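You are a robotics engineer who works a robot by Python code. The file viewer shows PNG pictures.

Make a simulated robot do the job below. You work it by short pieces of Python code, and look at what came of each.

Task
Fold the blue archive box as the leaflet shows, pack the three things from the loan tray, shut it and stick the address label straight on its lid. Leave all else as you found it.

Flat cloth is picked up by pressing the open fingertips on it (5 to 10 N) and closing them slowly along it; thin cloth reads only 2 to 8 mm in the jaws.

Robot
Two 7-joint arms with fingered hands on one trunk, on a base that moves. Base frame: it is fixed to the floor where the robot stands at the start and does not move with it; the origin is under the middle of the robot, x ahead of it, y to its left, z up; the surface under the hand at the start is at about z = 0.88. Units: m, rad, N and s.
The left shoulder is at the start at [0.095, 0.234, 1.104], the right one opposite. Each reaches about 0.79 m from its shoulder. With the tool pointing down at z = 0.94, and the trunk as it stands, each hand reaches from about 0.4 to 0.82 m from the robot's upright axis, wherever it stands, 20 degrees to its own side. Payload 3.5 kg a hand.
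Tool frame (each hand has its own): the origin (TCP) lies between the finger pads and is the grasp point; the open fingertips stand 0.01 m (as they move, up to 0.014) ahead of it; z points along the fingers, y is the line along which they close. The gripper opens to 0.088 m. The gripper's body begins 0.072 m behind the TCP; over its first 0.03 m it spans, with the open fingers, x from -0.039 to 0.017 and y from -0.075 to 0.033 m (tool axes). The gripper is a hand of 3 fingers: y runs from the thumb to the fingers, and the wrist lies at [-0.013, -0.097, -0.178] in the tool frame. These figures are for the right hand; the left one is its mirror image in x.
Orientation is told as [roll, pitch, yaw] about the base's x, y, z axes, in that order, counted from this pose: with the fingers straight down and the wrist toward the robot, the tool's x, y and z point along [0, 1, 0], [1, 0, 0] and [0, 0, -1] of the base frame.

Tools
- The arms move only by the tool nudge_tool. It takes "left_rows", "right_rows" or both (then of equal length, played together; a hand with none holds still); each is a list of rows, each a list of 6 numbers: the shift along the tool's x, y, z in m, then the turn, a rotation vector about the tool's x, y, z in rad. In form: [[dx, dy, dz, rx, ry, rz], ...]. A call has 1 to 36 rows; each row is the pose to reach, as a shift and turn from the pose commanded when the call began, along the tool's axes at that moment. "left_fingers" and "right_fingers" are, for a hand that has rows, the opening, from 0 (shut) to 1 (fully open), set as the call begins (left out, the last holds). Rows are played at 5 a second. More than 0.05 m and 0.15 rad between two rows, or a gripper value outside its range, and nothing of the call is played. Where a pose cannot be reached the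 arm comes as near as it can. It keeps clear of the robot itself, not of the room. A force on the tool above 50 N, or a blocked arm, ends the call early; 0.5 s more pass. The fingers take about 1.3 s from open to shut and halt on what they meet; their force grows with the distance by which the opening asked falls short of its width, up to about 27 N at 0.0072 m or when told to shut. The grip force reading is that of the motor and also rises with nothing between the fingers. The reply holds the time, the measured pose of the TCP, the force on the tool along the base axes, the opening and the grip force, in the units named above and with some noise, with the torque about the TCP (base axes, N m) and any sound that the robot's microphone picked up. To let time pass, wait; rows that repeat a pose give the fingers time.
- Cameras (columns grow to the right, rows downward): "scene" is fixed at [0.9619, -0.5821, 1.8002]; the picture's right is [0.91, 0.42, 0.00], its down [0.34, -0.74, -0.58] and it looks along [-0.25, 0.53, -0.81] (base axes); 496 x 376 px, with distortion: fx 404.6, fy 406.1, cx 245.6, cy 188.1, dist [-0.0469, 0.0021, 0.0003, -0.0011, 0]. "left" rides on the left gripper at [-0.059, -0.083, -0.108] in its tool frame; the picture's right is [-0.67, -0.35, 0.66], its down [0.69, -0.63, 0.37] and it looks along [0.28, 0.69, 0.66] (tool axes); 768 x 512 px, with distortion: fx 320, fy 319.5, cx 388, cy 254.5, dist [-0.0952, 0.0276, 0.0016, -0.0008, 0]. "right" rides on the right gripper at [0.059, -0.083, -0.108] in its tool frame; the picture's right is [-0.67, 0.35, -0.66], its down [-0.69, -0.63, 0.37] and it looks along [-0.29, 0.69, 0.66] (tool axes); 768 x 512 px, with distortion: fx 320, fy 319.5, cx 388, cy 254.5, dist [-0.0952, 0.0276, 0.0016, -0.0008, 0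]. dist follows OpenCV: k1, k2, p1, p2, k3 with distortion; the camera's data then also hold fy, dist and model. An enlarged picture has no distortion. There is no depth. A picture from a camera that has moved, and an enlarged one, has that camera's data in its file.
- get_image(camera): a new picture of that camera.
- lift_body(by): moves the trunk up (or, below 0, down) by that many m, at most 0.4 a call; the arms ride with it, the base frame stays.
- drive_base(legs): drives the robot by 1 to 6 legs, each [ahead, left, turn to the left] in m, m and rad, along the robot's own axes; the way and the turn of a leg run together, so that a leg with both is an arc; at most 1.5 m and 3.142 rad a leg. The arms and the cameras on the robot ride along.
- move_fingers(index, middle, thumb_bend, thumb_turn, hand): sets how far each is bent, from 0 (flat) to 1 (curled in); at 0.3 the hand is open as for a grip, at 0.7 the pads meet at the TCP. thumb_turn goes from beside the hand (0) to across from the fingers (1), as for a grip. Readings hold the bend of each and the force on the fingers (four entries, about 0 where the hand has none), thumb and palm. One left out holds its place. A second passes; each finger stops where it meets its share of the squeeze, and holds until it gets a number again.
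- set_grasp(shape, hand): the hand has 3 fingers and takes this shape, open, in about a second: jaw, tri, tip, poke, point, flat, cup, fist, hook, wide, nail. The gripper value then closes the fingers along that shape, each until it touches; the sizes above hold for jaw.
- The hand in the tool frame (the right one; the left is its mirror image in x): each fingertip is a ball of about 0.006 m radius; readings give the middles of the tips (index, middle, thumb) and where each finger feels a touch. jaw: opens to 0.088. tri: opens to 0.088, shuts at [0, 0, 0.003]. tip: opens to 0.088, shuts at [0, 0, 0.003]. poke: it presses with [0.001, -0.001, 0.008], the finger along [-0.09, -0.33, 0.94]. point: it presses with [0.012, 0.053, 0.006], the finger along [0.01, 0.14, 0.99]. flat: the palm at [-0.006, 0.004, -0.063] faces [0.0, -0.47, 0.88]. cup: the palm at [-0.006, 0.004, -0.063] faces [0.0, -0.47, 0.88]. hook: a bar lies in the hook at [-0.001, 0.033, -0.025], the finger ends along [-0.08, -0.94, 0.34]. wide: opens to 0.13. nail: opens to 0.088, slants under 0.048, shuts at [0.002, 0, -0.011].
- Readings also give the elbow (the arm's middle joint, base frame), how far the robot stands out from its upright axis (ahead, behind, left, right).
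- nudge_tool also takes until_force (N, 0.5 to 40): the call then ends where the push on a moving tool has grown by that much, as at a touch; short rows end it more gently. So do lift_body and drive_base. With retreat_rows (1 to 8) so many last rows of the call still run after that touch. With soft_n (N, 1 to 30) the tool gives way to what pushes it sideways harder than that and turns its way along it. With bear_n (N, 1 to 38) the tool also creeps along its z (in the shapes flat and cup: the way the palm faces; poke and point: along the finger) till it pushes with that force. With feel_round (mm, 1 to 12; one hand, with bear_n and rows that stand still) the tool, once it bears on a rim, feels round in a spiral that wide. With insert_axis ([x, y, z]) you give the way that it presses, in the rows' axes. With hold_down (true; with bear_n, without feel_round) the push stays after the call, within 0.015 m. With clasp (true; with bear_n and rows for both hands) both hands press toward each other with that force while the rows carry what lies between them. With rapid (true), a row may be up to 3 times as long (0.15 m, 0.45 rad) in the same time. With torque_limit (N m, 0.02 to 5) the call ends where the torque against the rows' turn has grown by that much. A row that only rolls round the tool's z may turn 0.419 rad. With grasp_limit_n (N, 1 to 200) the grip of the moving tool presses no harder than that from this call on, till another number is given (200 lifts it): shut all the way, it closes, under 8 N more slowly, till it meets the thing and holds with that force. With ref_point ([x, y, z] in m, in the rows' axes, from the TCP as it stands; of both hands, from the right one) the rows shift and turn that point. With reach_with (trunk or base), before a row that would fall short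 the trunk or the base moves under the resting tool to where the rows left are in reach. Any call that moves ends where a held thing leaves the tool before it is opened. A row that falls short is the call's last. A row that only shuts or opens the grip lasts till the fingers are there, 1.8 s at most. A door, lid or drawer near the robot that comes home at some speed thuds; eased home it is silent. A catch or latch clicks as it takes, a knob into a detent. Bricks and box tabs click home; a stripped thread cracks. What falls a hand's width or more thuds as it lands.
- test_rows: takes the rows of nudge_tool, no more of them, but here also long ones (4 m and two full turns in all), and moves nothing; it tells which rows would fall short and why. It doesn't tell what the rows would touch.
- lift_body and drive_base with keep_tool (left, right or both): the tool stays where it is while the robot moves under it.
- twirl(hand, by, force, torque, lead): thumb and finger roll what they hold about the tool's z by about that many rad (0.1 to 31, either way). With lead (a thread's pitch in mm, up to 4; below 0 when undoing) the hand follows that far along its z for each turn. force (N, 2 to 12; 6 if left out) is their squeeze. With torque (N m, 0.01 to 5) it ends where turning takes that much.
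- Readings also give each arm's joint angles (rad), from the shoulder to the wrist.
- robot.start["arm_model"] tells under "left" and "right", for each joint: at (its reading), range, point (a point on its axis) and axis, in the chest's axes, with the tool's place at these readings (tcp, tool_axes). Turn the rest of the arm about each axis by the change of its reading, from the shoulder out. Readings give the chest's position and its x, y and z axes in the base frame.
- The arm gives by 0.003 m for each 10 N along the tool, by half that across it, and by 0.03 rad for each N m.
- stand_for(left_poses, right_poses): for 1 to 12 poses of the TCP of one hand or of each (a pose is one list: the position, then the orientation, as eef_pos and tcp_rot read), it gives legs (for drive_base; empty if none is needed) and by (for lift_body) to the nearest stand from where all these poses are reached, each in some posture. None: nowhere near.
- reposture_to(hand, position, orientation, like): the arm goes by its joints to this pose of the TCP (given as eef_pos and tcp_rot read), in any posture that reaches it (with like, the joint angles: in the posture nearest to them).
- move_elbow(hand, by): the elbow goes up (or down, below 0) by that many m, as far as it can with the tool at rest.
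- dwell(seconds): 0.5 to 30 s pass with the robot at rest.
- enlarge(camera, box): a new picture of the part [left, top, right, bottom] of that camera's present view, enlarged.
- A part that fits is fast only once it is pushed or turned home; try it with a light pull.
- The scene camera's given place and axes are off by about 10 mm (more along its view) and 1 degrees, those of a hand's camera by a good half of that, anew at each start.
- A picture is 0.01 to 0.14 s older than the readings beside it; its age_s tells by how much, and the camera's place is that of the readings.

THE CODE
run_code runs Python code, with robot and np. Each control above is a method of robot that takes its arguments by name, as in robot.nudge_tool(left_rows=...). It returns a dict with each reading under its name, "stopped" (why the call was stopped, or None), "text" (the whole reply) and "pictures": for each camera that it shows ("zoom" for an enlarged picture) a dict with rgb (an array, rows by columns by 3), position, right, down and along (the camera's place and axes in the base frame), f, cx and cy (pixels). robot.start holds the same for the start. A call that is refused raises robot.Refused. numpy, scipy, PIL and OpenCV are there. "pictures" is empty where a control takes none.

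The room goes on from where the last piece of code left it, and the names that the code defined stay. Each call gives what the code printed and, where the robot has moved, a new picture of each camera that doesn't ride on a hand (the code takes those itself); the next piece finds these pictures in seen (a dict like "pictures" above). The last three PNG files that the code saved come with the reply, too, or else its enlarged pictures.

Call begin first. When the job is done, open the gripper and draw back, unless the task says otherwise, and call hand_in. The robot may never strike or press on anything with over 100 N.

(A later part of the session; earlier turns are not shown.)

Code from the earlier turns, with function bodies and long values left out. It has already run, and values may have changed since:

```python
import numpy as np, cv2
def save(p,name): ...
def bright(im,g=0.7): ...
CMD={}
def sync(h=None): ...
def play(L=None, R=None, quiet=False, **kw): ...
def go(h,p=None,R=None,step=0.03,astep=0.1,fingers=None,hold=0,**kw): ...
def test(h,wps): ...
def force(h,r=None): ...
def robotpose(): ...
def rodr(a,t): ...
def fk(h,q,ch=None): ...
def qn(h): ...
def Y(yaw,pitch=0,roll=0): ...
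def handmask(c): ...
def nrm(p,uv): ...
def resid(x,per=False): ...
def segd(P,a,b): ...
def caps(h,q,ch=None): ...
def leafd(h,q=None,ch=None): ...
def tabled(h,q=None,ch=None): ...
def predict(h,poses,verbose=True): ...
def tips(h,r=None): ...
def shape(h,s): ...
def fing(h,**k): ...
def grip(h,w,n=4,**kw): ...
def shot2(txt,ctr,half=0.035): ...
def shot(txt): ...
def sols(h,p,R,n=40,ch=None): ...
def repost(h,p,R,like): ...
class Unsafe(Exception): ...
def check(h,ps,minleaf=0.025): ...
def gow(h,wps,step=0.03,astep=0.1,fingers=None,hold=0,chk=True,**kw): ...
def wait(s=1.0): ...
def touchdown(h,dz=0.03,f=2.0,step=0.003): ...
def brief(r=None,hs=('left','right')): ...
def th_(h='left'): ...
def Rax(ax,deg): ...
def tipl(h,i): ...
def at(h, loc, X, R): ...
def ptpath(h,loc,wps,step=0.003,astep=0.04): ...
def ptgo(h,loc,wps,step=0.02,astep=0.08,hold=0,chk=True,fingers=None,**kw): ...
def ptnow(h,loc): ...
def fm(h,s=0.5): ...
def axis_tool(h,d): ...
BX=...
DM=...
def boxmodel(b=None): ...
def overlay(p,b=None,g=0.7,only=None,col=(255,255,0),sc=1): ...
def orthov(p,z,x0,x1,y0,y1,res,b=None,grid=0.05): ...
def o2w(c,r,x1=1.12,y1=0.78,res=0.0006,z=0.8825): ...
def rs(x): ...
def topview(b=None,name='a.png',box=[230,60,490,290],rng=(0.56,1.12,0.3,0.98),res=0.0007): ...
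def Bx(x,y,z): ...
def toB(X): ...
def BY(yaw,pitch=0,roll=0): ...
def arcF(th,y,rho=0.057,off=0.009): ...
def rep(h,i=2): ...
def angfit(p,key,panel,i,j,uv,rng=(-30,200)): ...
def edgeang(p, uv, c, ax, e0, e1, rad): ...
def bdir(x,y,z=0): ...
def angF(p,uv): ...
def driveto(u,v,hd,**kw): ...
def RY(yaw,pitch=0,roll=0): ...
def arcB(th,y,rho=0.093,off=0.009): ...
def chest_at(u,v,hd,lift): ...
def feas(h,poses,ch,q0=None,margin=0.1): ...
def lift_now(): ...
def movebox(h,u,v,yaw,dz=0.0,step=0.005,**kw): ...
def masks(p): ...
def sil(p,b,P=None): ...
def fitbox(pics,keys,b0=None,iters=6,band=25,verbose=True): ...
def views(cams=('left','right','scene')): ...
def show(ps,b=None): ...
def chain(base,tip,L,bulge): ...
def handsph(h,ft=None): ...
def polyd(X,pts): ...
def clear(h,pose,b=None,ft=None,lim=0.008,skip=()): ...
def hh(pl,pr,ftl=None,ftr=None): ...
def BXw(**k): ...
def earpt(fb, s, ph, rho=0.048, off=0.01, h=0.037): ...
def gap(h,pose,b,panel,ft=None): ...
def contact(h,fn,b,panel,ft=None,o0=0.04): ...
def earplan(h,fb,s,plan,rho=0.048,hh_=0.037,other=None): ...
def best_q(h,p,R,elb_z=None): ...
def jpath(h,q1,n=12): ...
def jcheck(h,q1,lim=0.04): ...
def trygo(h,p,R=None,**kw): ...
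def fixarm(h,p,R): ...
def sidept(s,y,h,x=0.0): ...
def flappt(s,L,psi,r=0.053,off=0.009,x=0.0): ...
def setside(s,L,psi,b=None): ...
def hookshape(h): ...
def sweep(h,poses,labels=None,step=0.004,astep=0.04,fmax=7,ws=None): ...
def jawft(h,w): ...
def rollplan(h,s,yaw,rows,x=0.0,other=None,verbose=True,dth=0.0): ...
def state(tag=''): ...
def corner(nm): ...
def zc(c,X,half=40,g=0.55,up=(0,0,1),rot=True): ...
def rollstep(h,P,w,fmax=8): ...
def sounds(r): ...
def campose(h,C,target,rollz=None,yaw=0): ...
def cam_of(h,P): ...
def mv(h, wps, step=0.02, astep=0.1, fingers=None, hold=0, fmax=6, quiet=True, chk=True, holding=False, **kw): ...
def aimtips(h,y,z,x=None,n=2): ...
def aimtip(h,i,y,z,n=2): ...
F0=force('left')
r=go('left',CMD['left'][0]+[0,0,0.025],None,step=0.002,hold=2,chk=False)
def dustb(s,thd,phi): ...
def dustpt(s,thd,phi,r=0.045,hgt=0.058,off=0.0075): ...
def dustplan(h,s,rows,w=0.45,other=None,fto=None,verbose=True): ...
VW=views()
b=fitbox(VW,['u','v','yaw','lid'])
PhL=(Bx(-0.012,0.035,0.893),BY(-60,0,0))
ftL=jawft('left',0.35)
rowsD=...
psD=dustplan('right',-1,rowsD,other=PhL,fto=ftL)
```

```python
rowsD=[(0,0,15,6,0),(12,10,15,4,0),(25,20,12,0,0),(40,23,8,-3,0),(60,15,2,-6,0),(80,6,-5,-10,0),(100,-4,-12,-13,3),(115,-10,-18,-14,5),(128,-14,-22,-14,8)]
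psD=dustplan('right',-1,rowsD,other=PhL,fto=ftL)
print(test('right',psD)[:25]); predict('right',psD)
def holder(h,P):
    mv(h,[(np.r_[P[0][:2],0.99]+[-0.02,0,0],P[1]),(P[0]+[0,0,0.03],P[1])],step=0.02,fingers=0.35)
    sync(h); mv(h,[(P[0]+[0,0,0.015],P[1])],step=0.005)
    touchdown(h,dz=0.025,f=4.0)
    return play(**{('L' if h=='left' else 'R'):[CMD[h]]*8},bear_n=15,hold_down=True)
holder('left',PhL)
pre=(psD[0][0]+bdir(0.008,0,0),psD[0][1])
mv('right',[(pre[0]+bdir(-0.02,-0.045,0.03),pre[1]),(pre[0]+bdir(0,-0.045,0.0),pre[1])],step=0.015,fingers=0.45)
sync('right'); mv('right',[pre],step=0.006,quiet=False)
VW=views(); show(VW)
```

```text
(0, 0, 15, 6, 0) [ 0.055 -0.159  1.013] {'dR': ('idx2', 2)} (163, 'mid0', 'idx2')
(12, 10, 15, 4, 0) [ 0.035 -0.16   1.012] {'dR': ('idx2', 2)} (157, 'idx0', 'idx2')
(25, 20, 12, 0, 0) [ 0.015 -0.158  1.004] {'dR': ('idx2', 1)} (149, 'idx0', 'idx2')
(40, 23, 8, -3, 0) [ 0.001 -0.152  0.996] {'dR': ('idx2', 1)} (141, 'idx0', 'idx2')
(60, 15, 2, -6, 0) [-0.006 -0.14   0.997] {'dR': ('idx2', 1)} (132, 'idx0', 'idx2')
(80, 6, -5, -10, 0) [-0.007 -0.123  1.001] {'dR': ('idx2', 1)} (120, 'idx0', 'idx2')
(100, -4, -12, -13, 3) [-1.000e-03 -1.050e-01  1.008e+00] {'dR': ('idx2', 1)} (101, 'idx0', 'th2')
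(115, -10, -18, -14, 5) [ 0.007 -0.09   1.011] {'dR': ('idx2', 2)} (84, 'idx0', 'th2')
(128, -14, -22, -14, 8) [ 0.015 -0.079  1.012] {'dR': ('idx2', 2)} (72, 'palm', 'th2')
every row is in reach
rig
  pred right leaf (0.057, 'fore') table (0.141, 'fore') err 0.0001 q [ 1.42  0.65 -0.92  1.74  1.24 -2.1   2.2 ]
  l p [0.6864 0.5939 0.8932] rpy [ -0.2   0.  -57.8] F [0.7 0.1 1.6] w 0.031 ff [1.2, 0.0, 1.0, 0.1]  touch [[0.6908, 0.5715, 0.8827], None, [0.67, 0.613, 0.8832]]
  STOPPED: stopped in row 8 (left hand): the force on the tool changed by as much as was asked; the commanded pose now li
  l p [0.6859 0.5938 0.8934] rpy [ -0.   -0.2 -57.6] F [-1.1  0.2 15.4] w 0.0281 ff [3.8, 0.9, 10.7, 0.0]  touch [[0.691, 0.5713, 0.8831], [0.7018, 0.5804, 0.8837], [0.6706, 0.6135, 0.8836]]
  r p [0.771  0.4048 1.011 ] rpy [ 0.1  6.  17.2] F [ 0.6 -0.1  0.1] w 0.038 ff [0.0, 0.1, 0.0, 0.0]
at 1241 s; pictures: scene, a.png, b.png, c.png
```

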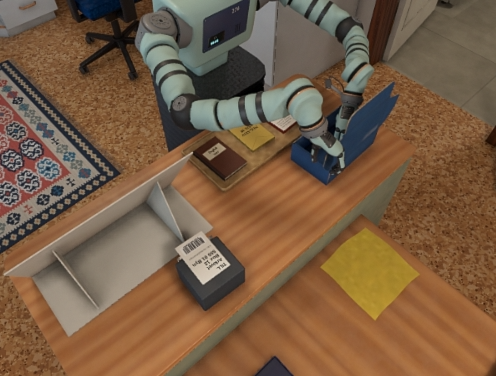

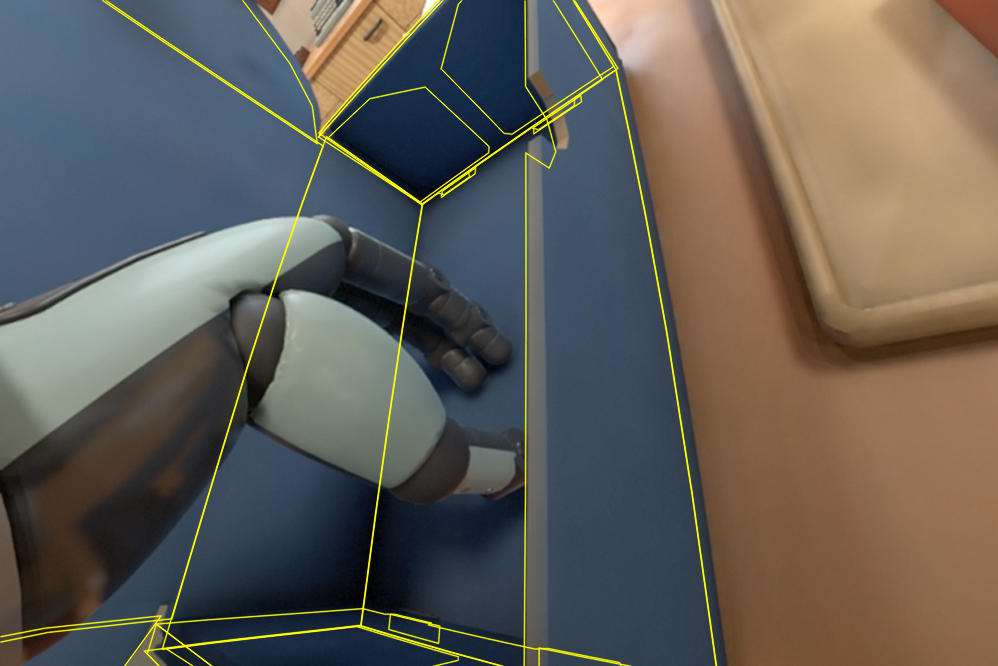

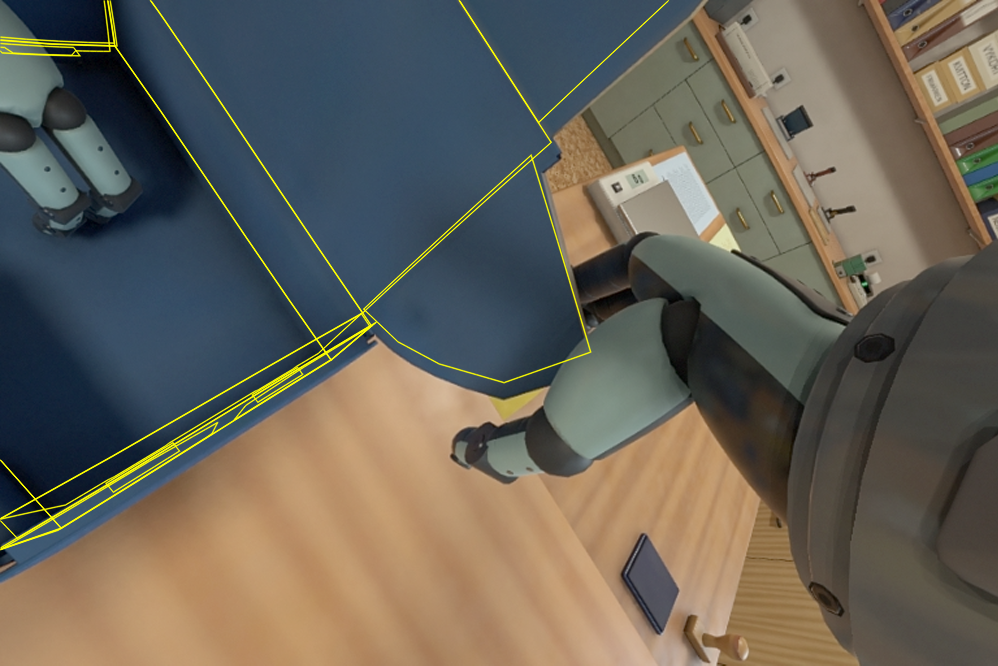

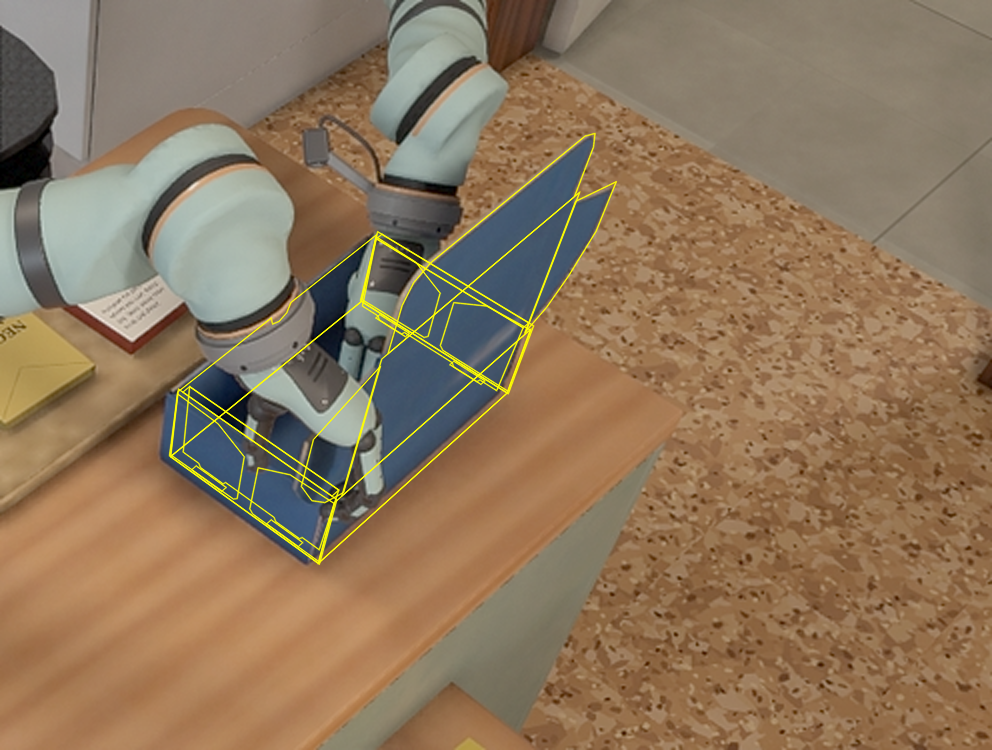

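```python
BX.update(v=0.5575)
psD=dustplan('right',-1,rowsD,verbose=False)
sweep('right',psD[:5],labels=[r_[:2] for r_ in rowsD[:5]],fmax=6)
VW=views(); b=fitbox(VW,['lid','dR'],b0=BXw(lid=15,dR=60)); show(VW,b)
```

```text
(0, 0) tcp [ 0.0558 -0.161   1.0108] F [-0.2 -0.5 -0.1] ff [0.0, 0.0, 0.1, 0.0] w 0.038 []
(12, 10) tcp [ 0.0359 -0.1611  1.0093] F [ 2.3 -0.3 -1.6] ff [1.4, 0.1, 0.0, 0.0] w 0.0397 []
(25, 20) tcp [ 0.0163 -0.1597  1.0015] F [ 1.8 -0.2  0.8] ff [1.6, 0.1, 0.0, 0.0] w 0.0395 []
(40, 23) tcp [ 0.0024 -0.1548  0.9937] F [1.8 0.2 1. ] ff [1.7, 0.0, 0.0, 0.1] w 0.0387 []
(60, 15) tcp [-0.0049 -0.1423  0.9931] F [ 0.3 -1.8 -0.4] ff [2.2, 0.1, 0.1, 0.0] w 0.0387 []
{'lid': 11.9, 'dR': 54.5}
at 1250 s; pictures: scene, a.png, b.png, c.png
```

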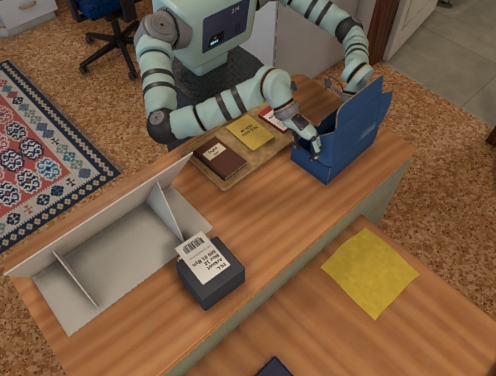

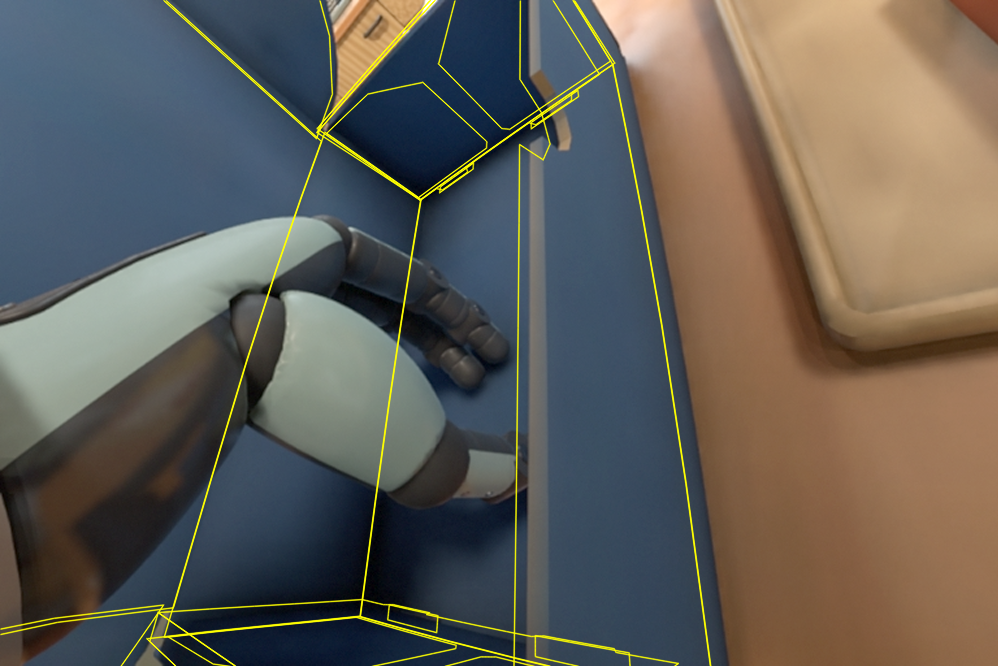

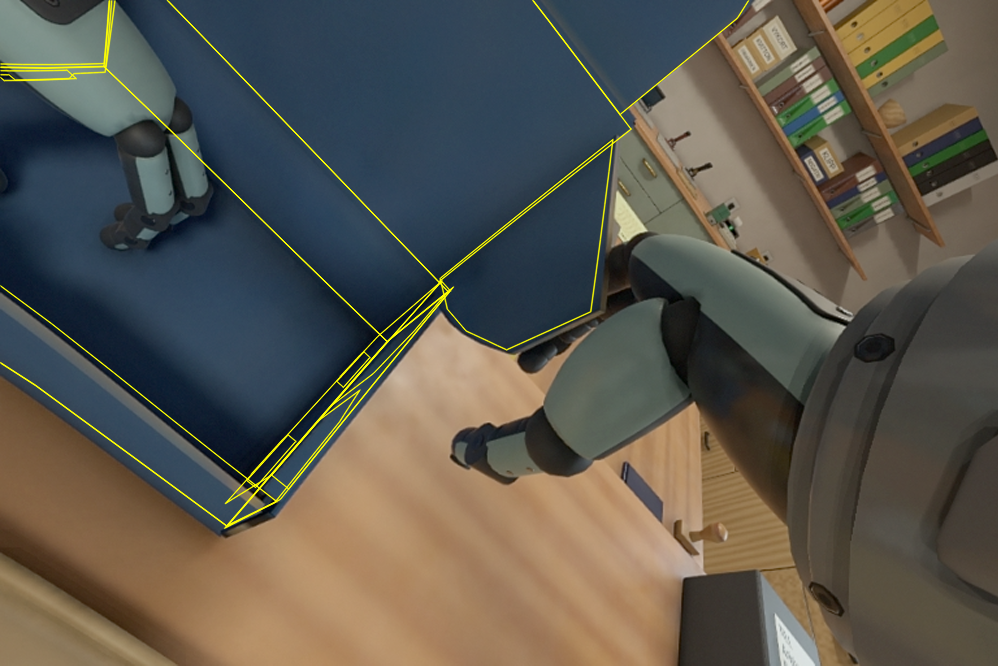

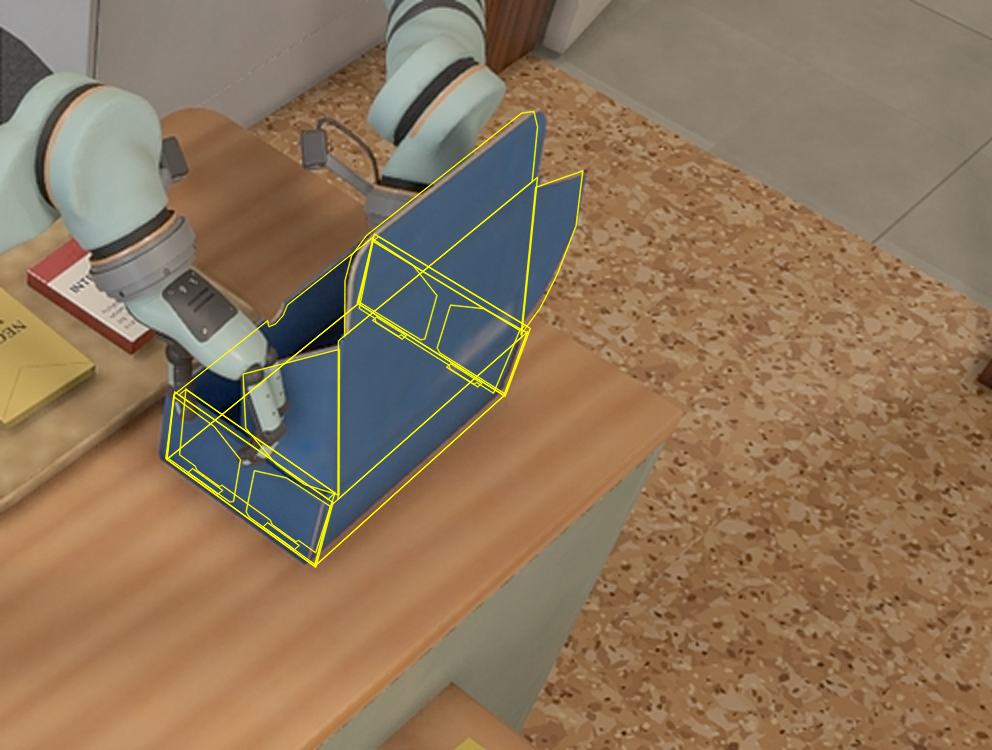

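```python
def dustplan(h,s,rows,w=0.45,other=None,fto=None,verbose=True,r=0.041,hgt=0.066):
    ft=jawft(h,w); out=[]
    for thd,phi,yaw,pit,rl in rows:
        R=BY(-s*yaw,pit,-s*rl); P=at(h,ft[0],dustpt(s,thd,phi,r=r,hgt=hgt),R); out.append(P)
        if verbose: print((thd,phi,yaw,pit,rl),np.round(toB(P[0]),3),clear(h,P,dustb(s,thd,phi),ft,lim=0.006),'' if other is None else (hh(other,P,fto,ft) if h=='right' else hh(P,other,ft,fto)))
    return out
rowsD2=[(66,10,0,-7,0),(80,4,-5,-10,0),(100,-4,-12,-13,3),(115,-9,-18,-14,5),(128,-12,-22,-14,8)]
psD2=dustplan('right',-1,rowsD2,verbose=False)
sweep('right',psD2,labels=[r_[:2] for r_ in rowsD2],fmax=6)
VW=views(); b=fitbox(VW,['lid','dR'],b0=BXw(lid=-10,dR=126)); show(VW,b)
```

```text
(66, 10) tcp [-0.0017 -0.1359  1.0057] F [-0.1 -2.2  0. ] ff [2.2, 0.0, 0.0, 0.1] w 0.0393 []
(80, 4) tcp [-4.0000e-04 -1.2520e-01  1.0088e+00] F [ 0.9 -2.4  0.1] ff [2.5, 0.0, 0.0, 0.0] w 0.0386 []
(100, -4) tcp [ 0.004  -0.1078  1.0123] F [ 0.6 -2.8 -0.7] ff [2.6, 0.0, 0.0, 0.0] w 0.0387 []
(115, -9) tcp [ 0.0126 -0.0917  1.0147] F [-0.4 -3.4  0.1] ff [3.1, 0.0, 0.1, 0.1] w 0.0396 []
(128, -12) tcp [ 0.0176 -0.0822  1.0153] F [-1.  -3.3 -0.6] ff [3.0, 0.0, 0.1, 0.0] w 0.0391 []
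{'lid': -1.8, 'dR': 130.0}
at 1258 s; pictures: scene, a.png, b.png, c.png
```

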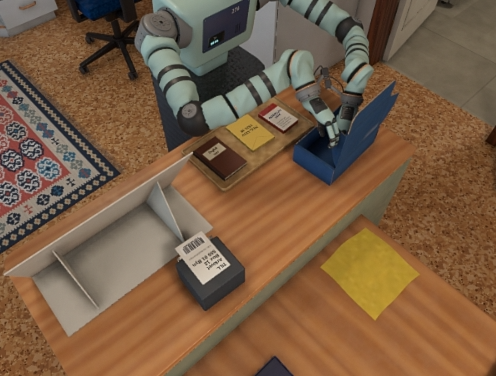

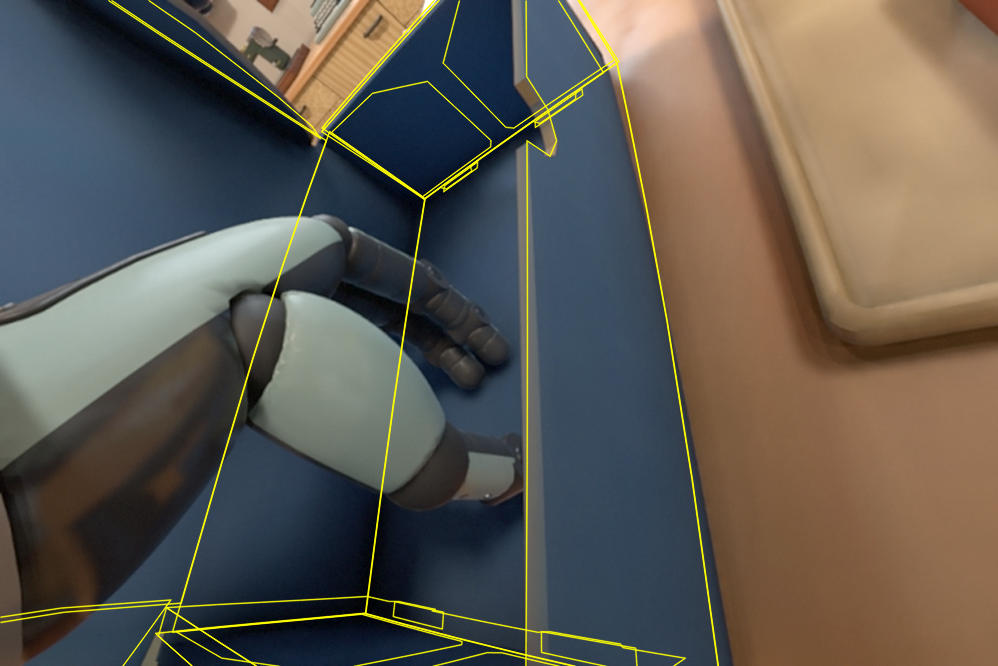

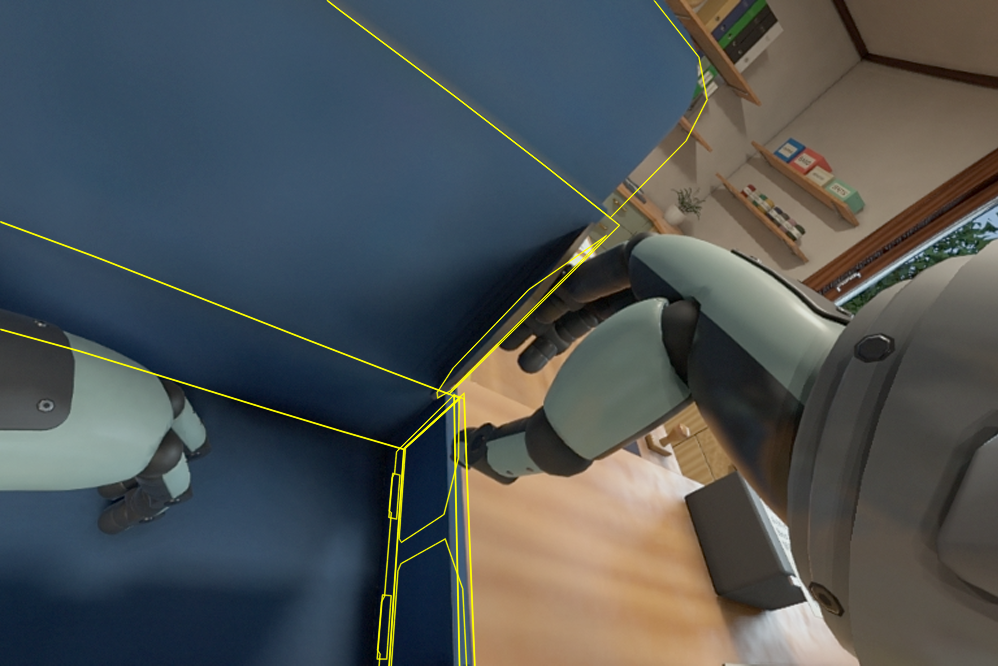

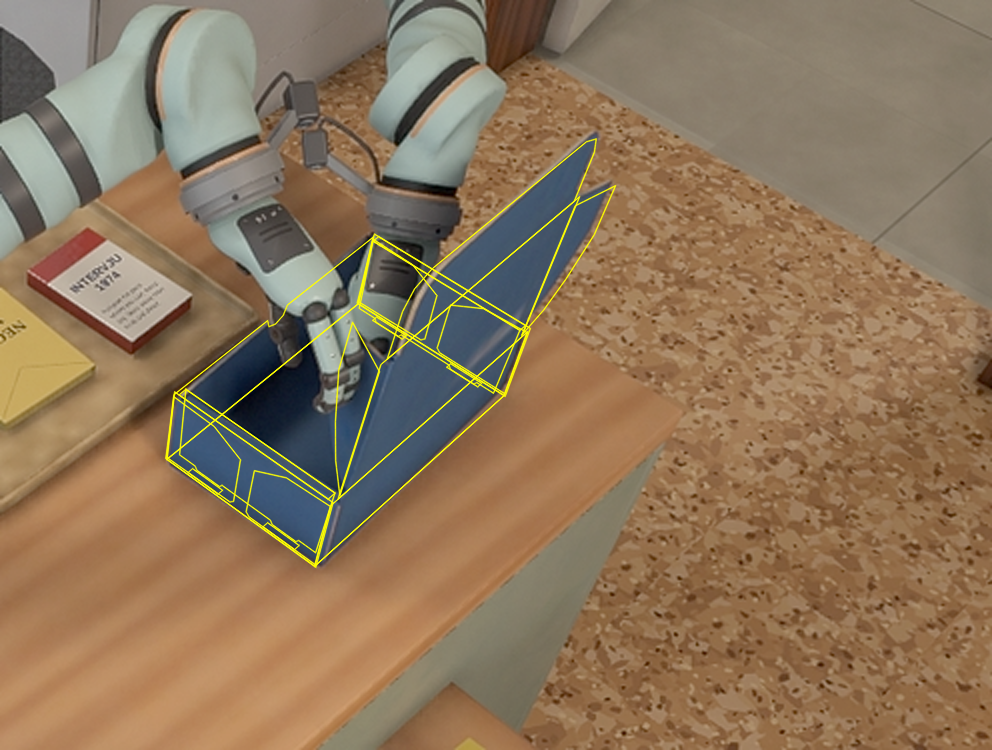

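```python
mv('right',[psD2[3],psD2[2],psD2[1]],step=0.006)
mv('right',[(CMD['right'][0]+bdir(-0.02,-0.03,0.0),None)],step=0.01)
# camera in line with the flap
mv('right',[at('right',[0.059,-0.083,-0.108],Bx(-0.13,-0.1025,1.12),BY(0,-10,0))],step=0.015)
VW=views(); b=fitbox(VW,['u','v','yaw','lid','dR'],b0=BXw(lid=0,dR=92)); show(VW,b)
z=zc('right',Bx(0.04,-0.1025,1.01),110); save(overlay(z,b,g=0.6,only=['lid','dR','R','R1']),'a.png')
```

```text
{'u': 0.7044, 'v': 0.5621, 'yaw': 4.3, 'lid': 3.3, 'dR': 87.7}
at 1264 s; pictures: scene, b.png, c.png, a.png
```

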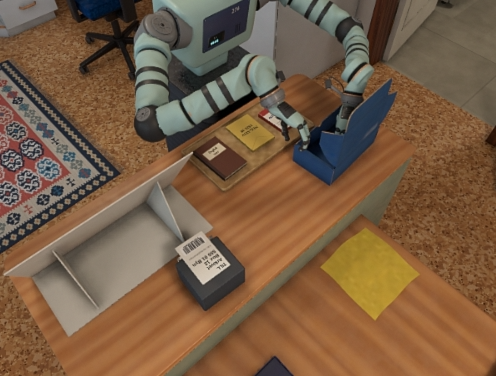

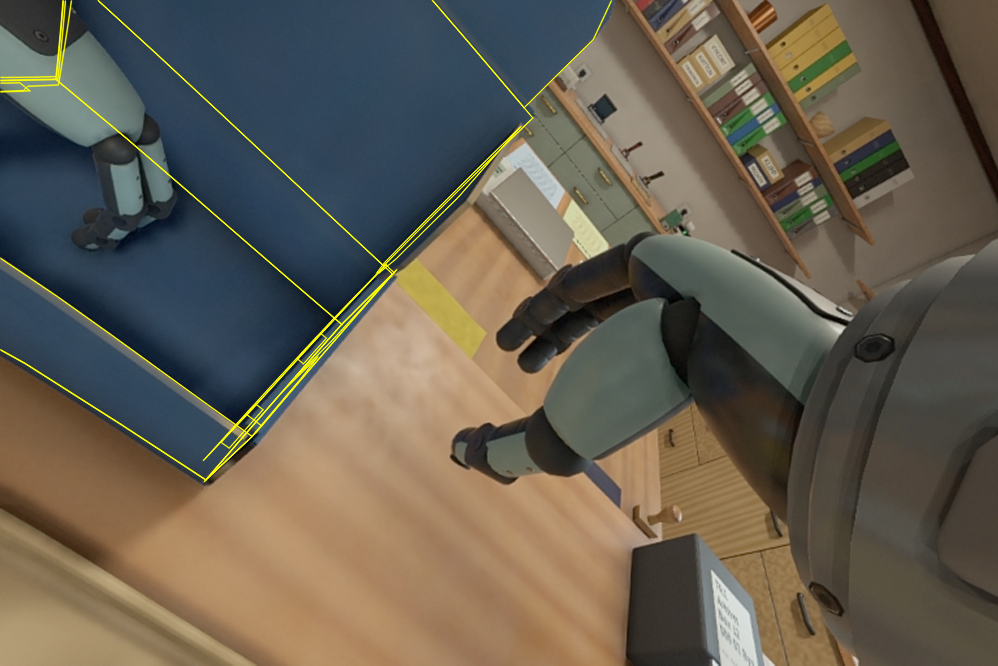

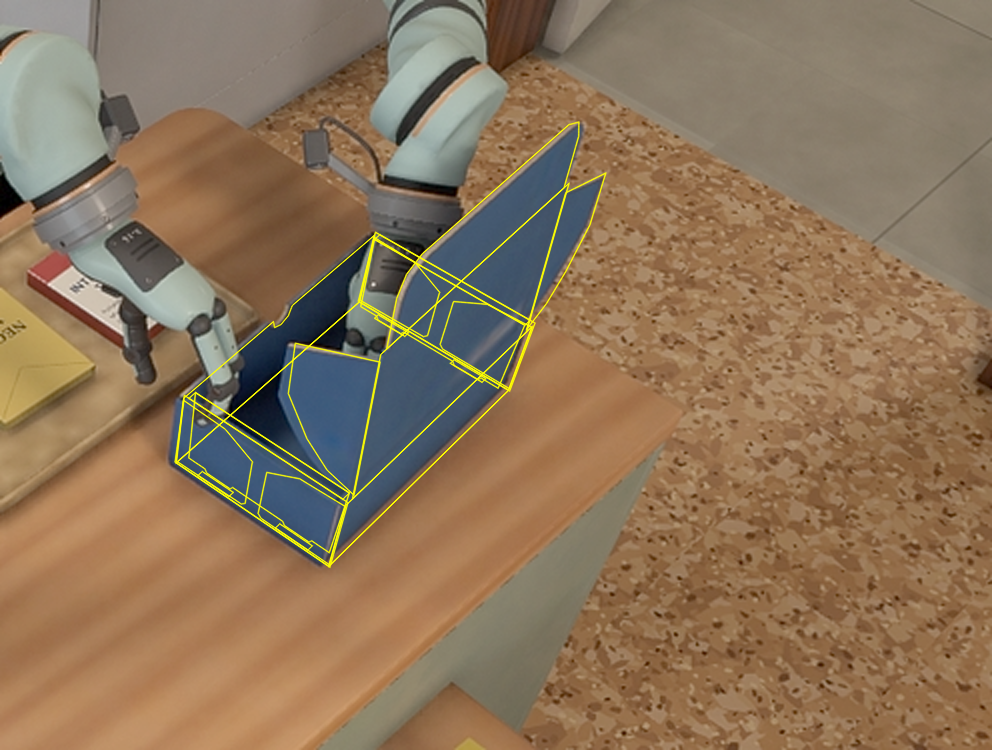

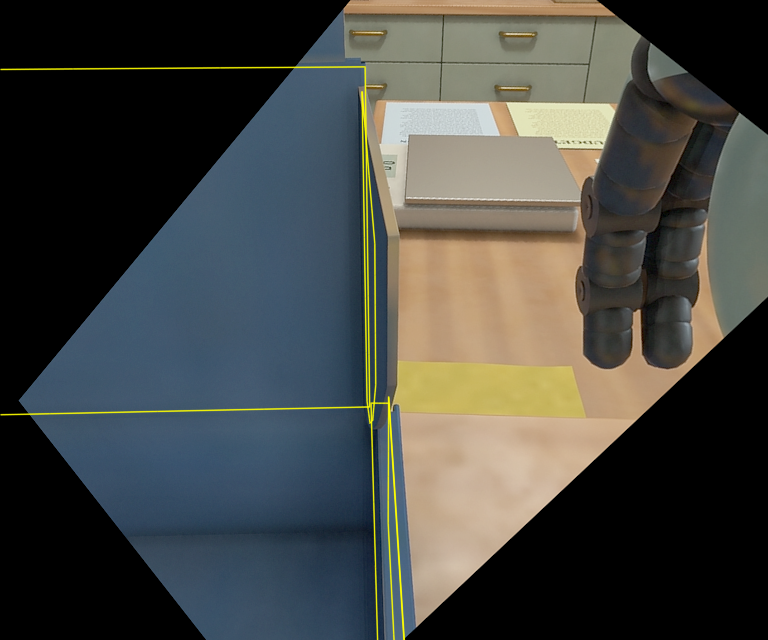

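```python
BX.update(u=b['u'],v=b['v'],yaw=b['yaw'],lid=3)
print('last tip (new frame)',toB(psD2[-1][0]+psD2[-1][1]@jawft('right',0.45)[0]),[toB(dustpt(-1,t,-2,r=0.043,hgt=0.066)) for t in (115,120,125,130)])
rowsD3=[(78,3,-5,-10,0),(100,1,-12,-13,3),(118,-2,-20,-14,5),(131,-4,-26,-14,9)]
psD3=dustplan('right',-1,rowsD3,other=CMD['left'],r=0.043)
```

```text
last tip (new frame) [ 0.0369 -0.0913  1.0221] [array([ 0.0262, -0.0938,  1.017 ]), array([ 0.0271, -0.0901,  1.0169]), array([ 0.0283, -0.0864,  1.0169]), array([ 0.0299, -0.0829,  1.0168])]
(78, 3, -5, -10, 0) [-0.002 -0.124  1.012] {'dR': ('idx2', 1)} (121, 'idx0', 'th2')
(100, 1, -12, -13, 3) [-0.004 -0.105  1.012] {'dR': ('idx2', 2)} (100, 'idx0', 'th2')
(118, -2, -20, -14, 5) [ 1.000e-03 -8.800e-02  1.013e+00] {'dR': ('idx1', 1)} (80, 'palm', 'th2')
(131, -4, -26, -14, 9) [ 0.008 -0.076  1.014] {'dR': ('idx2', 1)} (67, 'palm', 'th2')
at 1264 s; pictures: none, as the robot has not moved
```

```python
rowsD3=[(78,3,-5,-10,0),(100,1,-12,-13,3),(120,-2,-20,-14,5),(131,-3,-26,-14,9),(139,-4,-30,-14,11)]
psD3=dustplan('right',-1,rowsD3,other=CMD['left'],r=0.043)
mv('right',[(psD3[0][0]+bdir(-0.01,-0.02,0),psD3[0][1])],step=0.012)
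sweep('right',psD3,labels=[r_[:2] for r_ in rowsD3],fmax=6)
mv('right',[psD3[2],psD3[1],psD3[0]],step=0.006)
mv('right',[(CMD['right'][0]+bdir(-0.02,-0.03,0.0),None)],step=0.01)
mv('right',[at('right',[0.059,-0.083,-0.108],Bx(-0.13,-0.1025,1.12),BY(0,-10,0))],step=0.015)
VW=views(); b=fitbox(VW,['u','v','yaw','lid','dR'],b0=BXw(lid=2,dR=95)); show(VW,b)
z=zc('right',Bx(0.04,-0.1025,1.01),110); save(overlay(z,dict(b,dR=90),g=0.6,only=['lid','dR','R','R1']),'a.png')
```

```text
(78, 3, -5, -10, 0) [-0.002 -0.124  1.012] {'dR': ('idx2', 1)} (121, 'idx0', 'th2')
(100, 1, -12, -13, 3) [-0.004 -0.105  1.012] {'dR': ('idx2', 2)} (100, 'idx0', 'th2')
(120, -2, -20, -14, 5) [ 0.002 -0.086  1.013] {'dR': ('idx1', 1)} (79, 'palm', 'th2')
(131, -3, -26, -14, 9) [ 0.006 -0.076  1.013] {'dR': ('idx2', 2)} (66, 'palm', 'th2')
(139, -4, -30, -14, 11) [ 0.011 -0.069  1.014] {'dR': ('idx2', 2)} (58, 'palm', 'th2')
(78, 3) tcp [-0.0011 -0.1238  1.0105] F [-0.1 -0.6 -0.4] ff [0.0, 0.0, 0.0, 0.1] w 0.0387 []
(100, 1) tcp [-0.0036 -0.1053  1.0095] F [0.2 0.1 0.1] ff [0.9, 0.1, 0.0, 0.1] w 0.0388 []
(120, -2) tcp [ 0.0019 -0.0883  1.0106] F [-0.3 -2.   0. ] ff [1.6, 0.0, 0.0, 0.1] w 0.0388 []
(131, -3) tcp [ 0.0068 -0.0771  1.0101] F [ 0.2 -2.   0. ] ff [2.2, 0.0, 0.0, 0.0] w 0.0393 []
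(139, -4) tcp [ 0.0108 -0.0714  1.0117] F [-1.5 -3.1  0. ] ff [2.7, 0.1, 0.0, 0.0] w 0.0388 []
{'u': 0.7049, 'v': 0.5629, 'yaw': 4.3, 'lid': 1.0, 'dR': 96.4}
at 1279 s; pictures: scene, b.png, c.png, a.png
```

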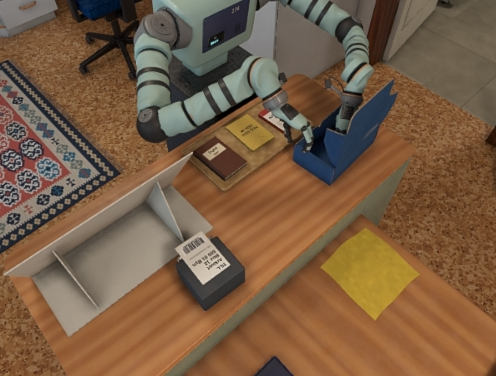

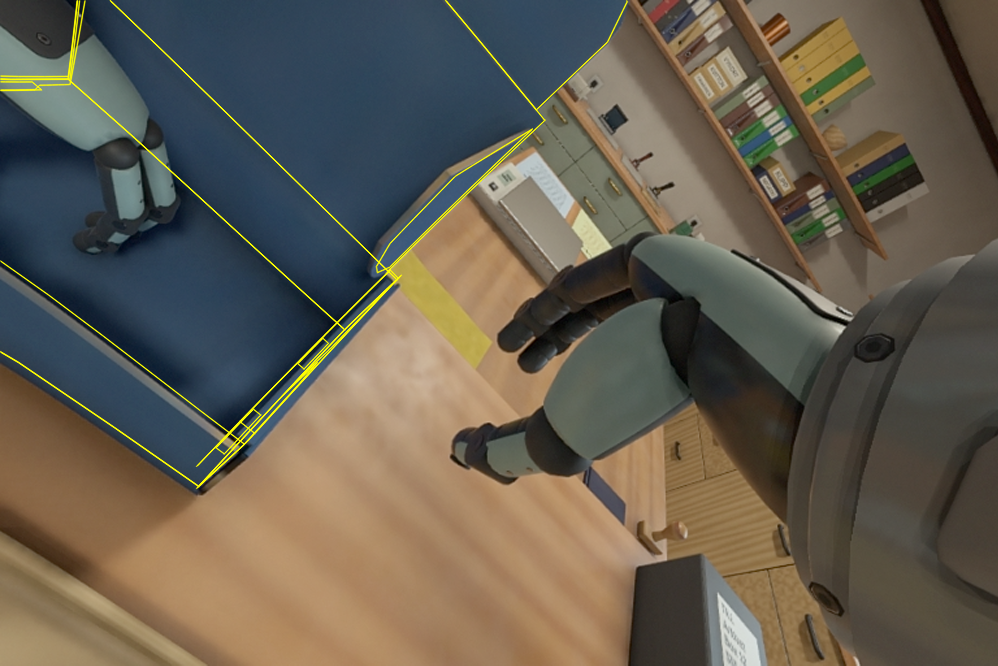

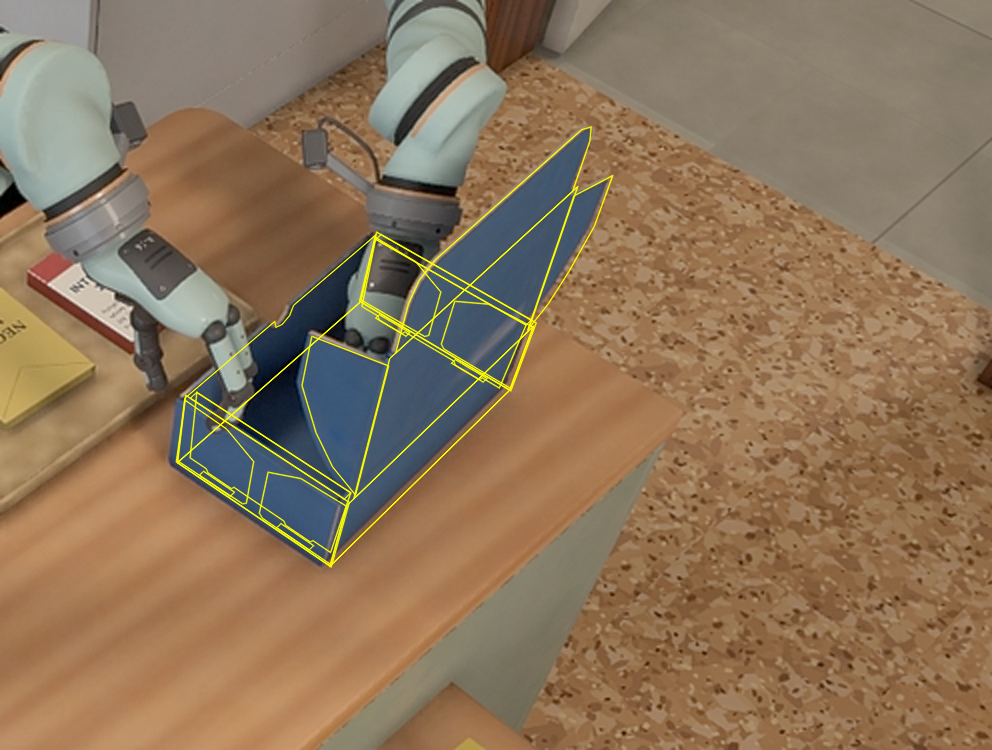

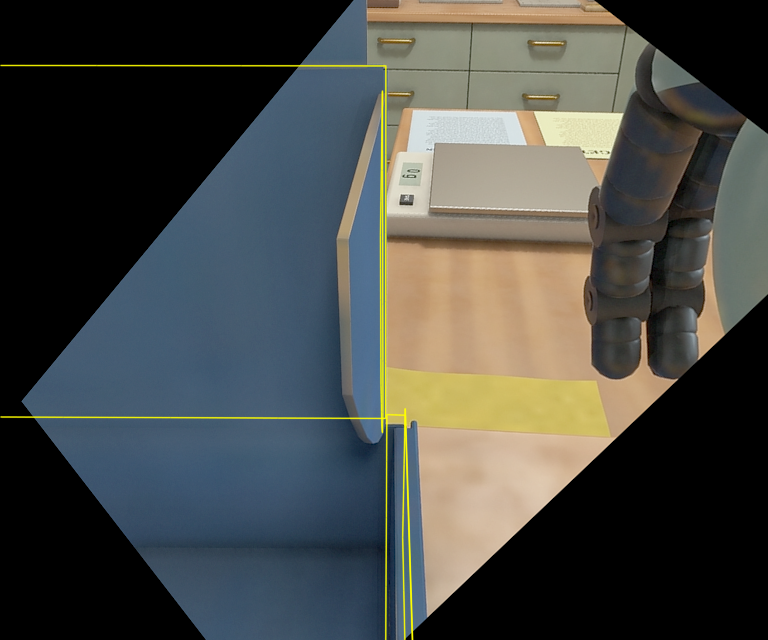

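```python
BX.update(u=b['u'],v=0.5625,yaw=b['yaw'],lid=1,dR=97)
ftR=jawft('right',0.35)
rowsDL=[(0,0,15,6,0),(12,10,15,4,0),(25,17,12,0,0),(40,19,8,-3,0),(60,12,2,-6,0),(80,5,-5,-10,0),(100,0,-12,-13,3),(120,-2,-20,-14,5),(131,-3,-26,-14,9),(137,-4,-29,-14,11)]
psDL=dustplan('left',1,rowsDL,verbose=False,r=0.043,hgt=0.064)
print(test('left',psDL)[:25])
for x,y,hy,pit in ((-0.015,-0.01,30,0),(-0.02,-0.02,20,-5),(-0.02,0.0,40,-5),(-0.015,-0.02,30,-8)):
    P=(Bx(x,y,0.893),BY(hy,pit,0))
    print(x,y,hy,pit,clear('right',P,BXw(lid=22),ftR,lim=0.015,skip=('base',)),min(hh(Q,P,jawft('left',0.45),ftR) for Q in psDL),test('right',[P])[:20],predict('right',[P],verbose=False)[0])
```

```text
every row is in reach
lef
-0.015 -0.01 30 0 {'F': ('th0', 11), 'table': ('idx2', 4)} (14, 'cam', 'wrist') every row is in reac 0.089
-0.02 -0.02 20 -5 {'F': ('th0', -1), 'table': ('th2', 3)} (32, 'cam', 'wrist') every row is in reac 0.079
-0.02 0.0 40 -5 {'F': ('th0', 6), 'table': ('th2', 3)} (30, 'cam', 'wrist') every row is in reac 0.081
-0.015 -0.02 30 -8 {'F': ('th0', 5), 'table': ('th2', 2)} (45, 'cam', 'wrist') every row is in reac 0.073
at 1279 s; pictures: scene
```

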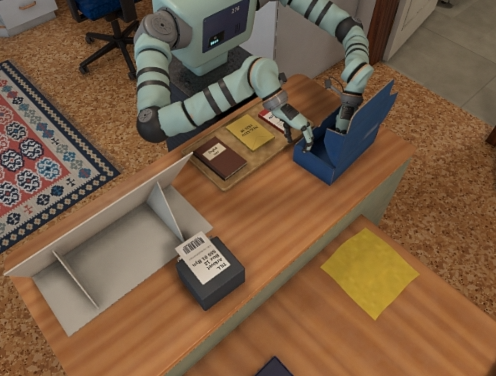

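```python
PhR=(Bx(-0.014,-0.02,0.893),BY(42,-4,0))
print(clear('right',PhR,BXw(lid=22),ftR,lim=0.015,skip=('base',)),min(hh(Q,PhR,jawft('left',0.45),ftR) for Q in psDL))
sync('left'); mv('left',[(CMD['left'][0]+[0,0,0.10],None),(Bx(-0.06,0.20,1.05),BY(-25,0,0))],step=0.015,fmax=20)
mv('right',[(Bx(-0.07,-0.08,1.03),BY(30,-5,0))],step=0.015)
holder('right',PhR)
VW=views(); b=fitbox(VW,['u','v','yaw','lid']); BX.update(u=b['u'],v=b['v'],yaw=b['yaw'],lid=b['lid'])
psDL=dustplan('left',1,rowsDL,verbose=False,r=0.043,hgt=0.064)
pre=(psDL[0][0]+bdir(0.008,0,0),psDL[0][1])
mv('left',[(pre[0]+bdir(-0.02,0.045,0.03),pre[1]),(pre[0]+bdir(0,0.045,0.0),pre[1])],step=0.015,fingers=0.45)
sync('left'); mv('left',[pre],step=0.006,quiet=False)
VW=views(); show(VW)
```

```text
{'F': ('th0', 13), 'dR': ('wrist', 2), 'table': ('th2', 4)} (44, 'cam', 'wrist')
  r p [0.6913 0.5409 0.8952] rpy [ 0.2 -3.8 46.4] F [0.8 0.5 2.2] w 0.0299 ff [0.0, 0.1, 2.0, 0.1]  touch [None, None, [0.672, 0.5259, 0.8834]]
  STOPPED: stopped in row 8 (right hand): the force on the tool changed by as much as was asked; the commanded pose now l
  r p [0.6925 0.542  0.8938] rpy [ 0.1 -3.4 46.2] F [ 0.2 -2.3 14.8] w 0.0323 ff [0.0, 0.0, 15.7, 0.0]  touch [None, None, [0.6733, 0.5269, 0.8836]]
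{'u': 0.7038, 'v': 0.5624, 'yaw': 4.2, 'lid': 0.8}
  l p [0.7561 0.7235 1.0194] rpy [ -0.1   6.2 -11. ] F [ 0.6  0.  -0.6] w 0.0377 ff [0.0, 0.0, 0.1, 0.0]
at 1300 s; pictures: scene, a.png, b.png, c.png
```

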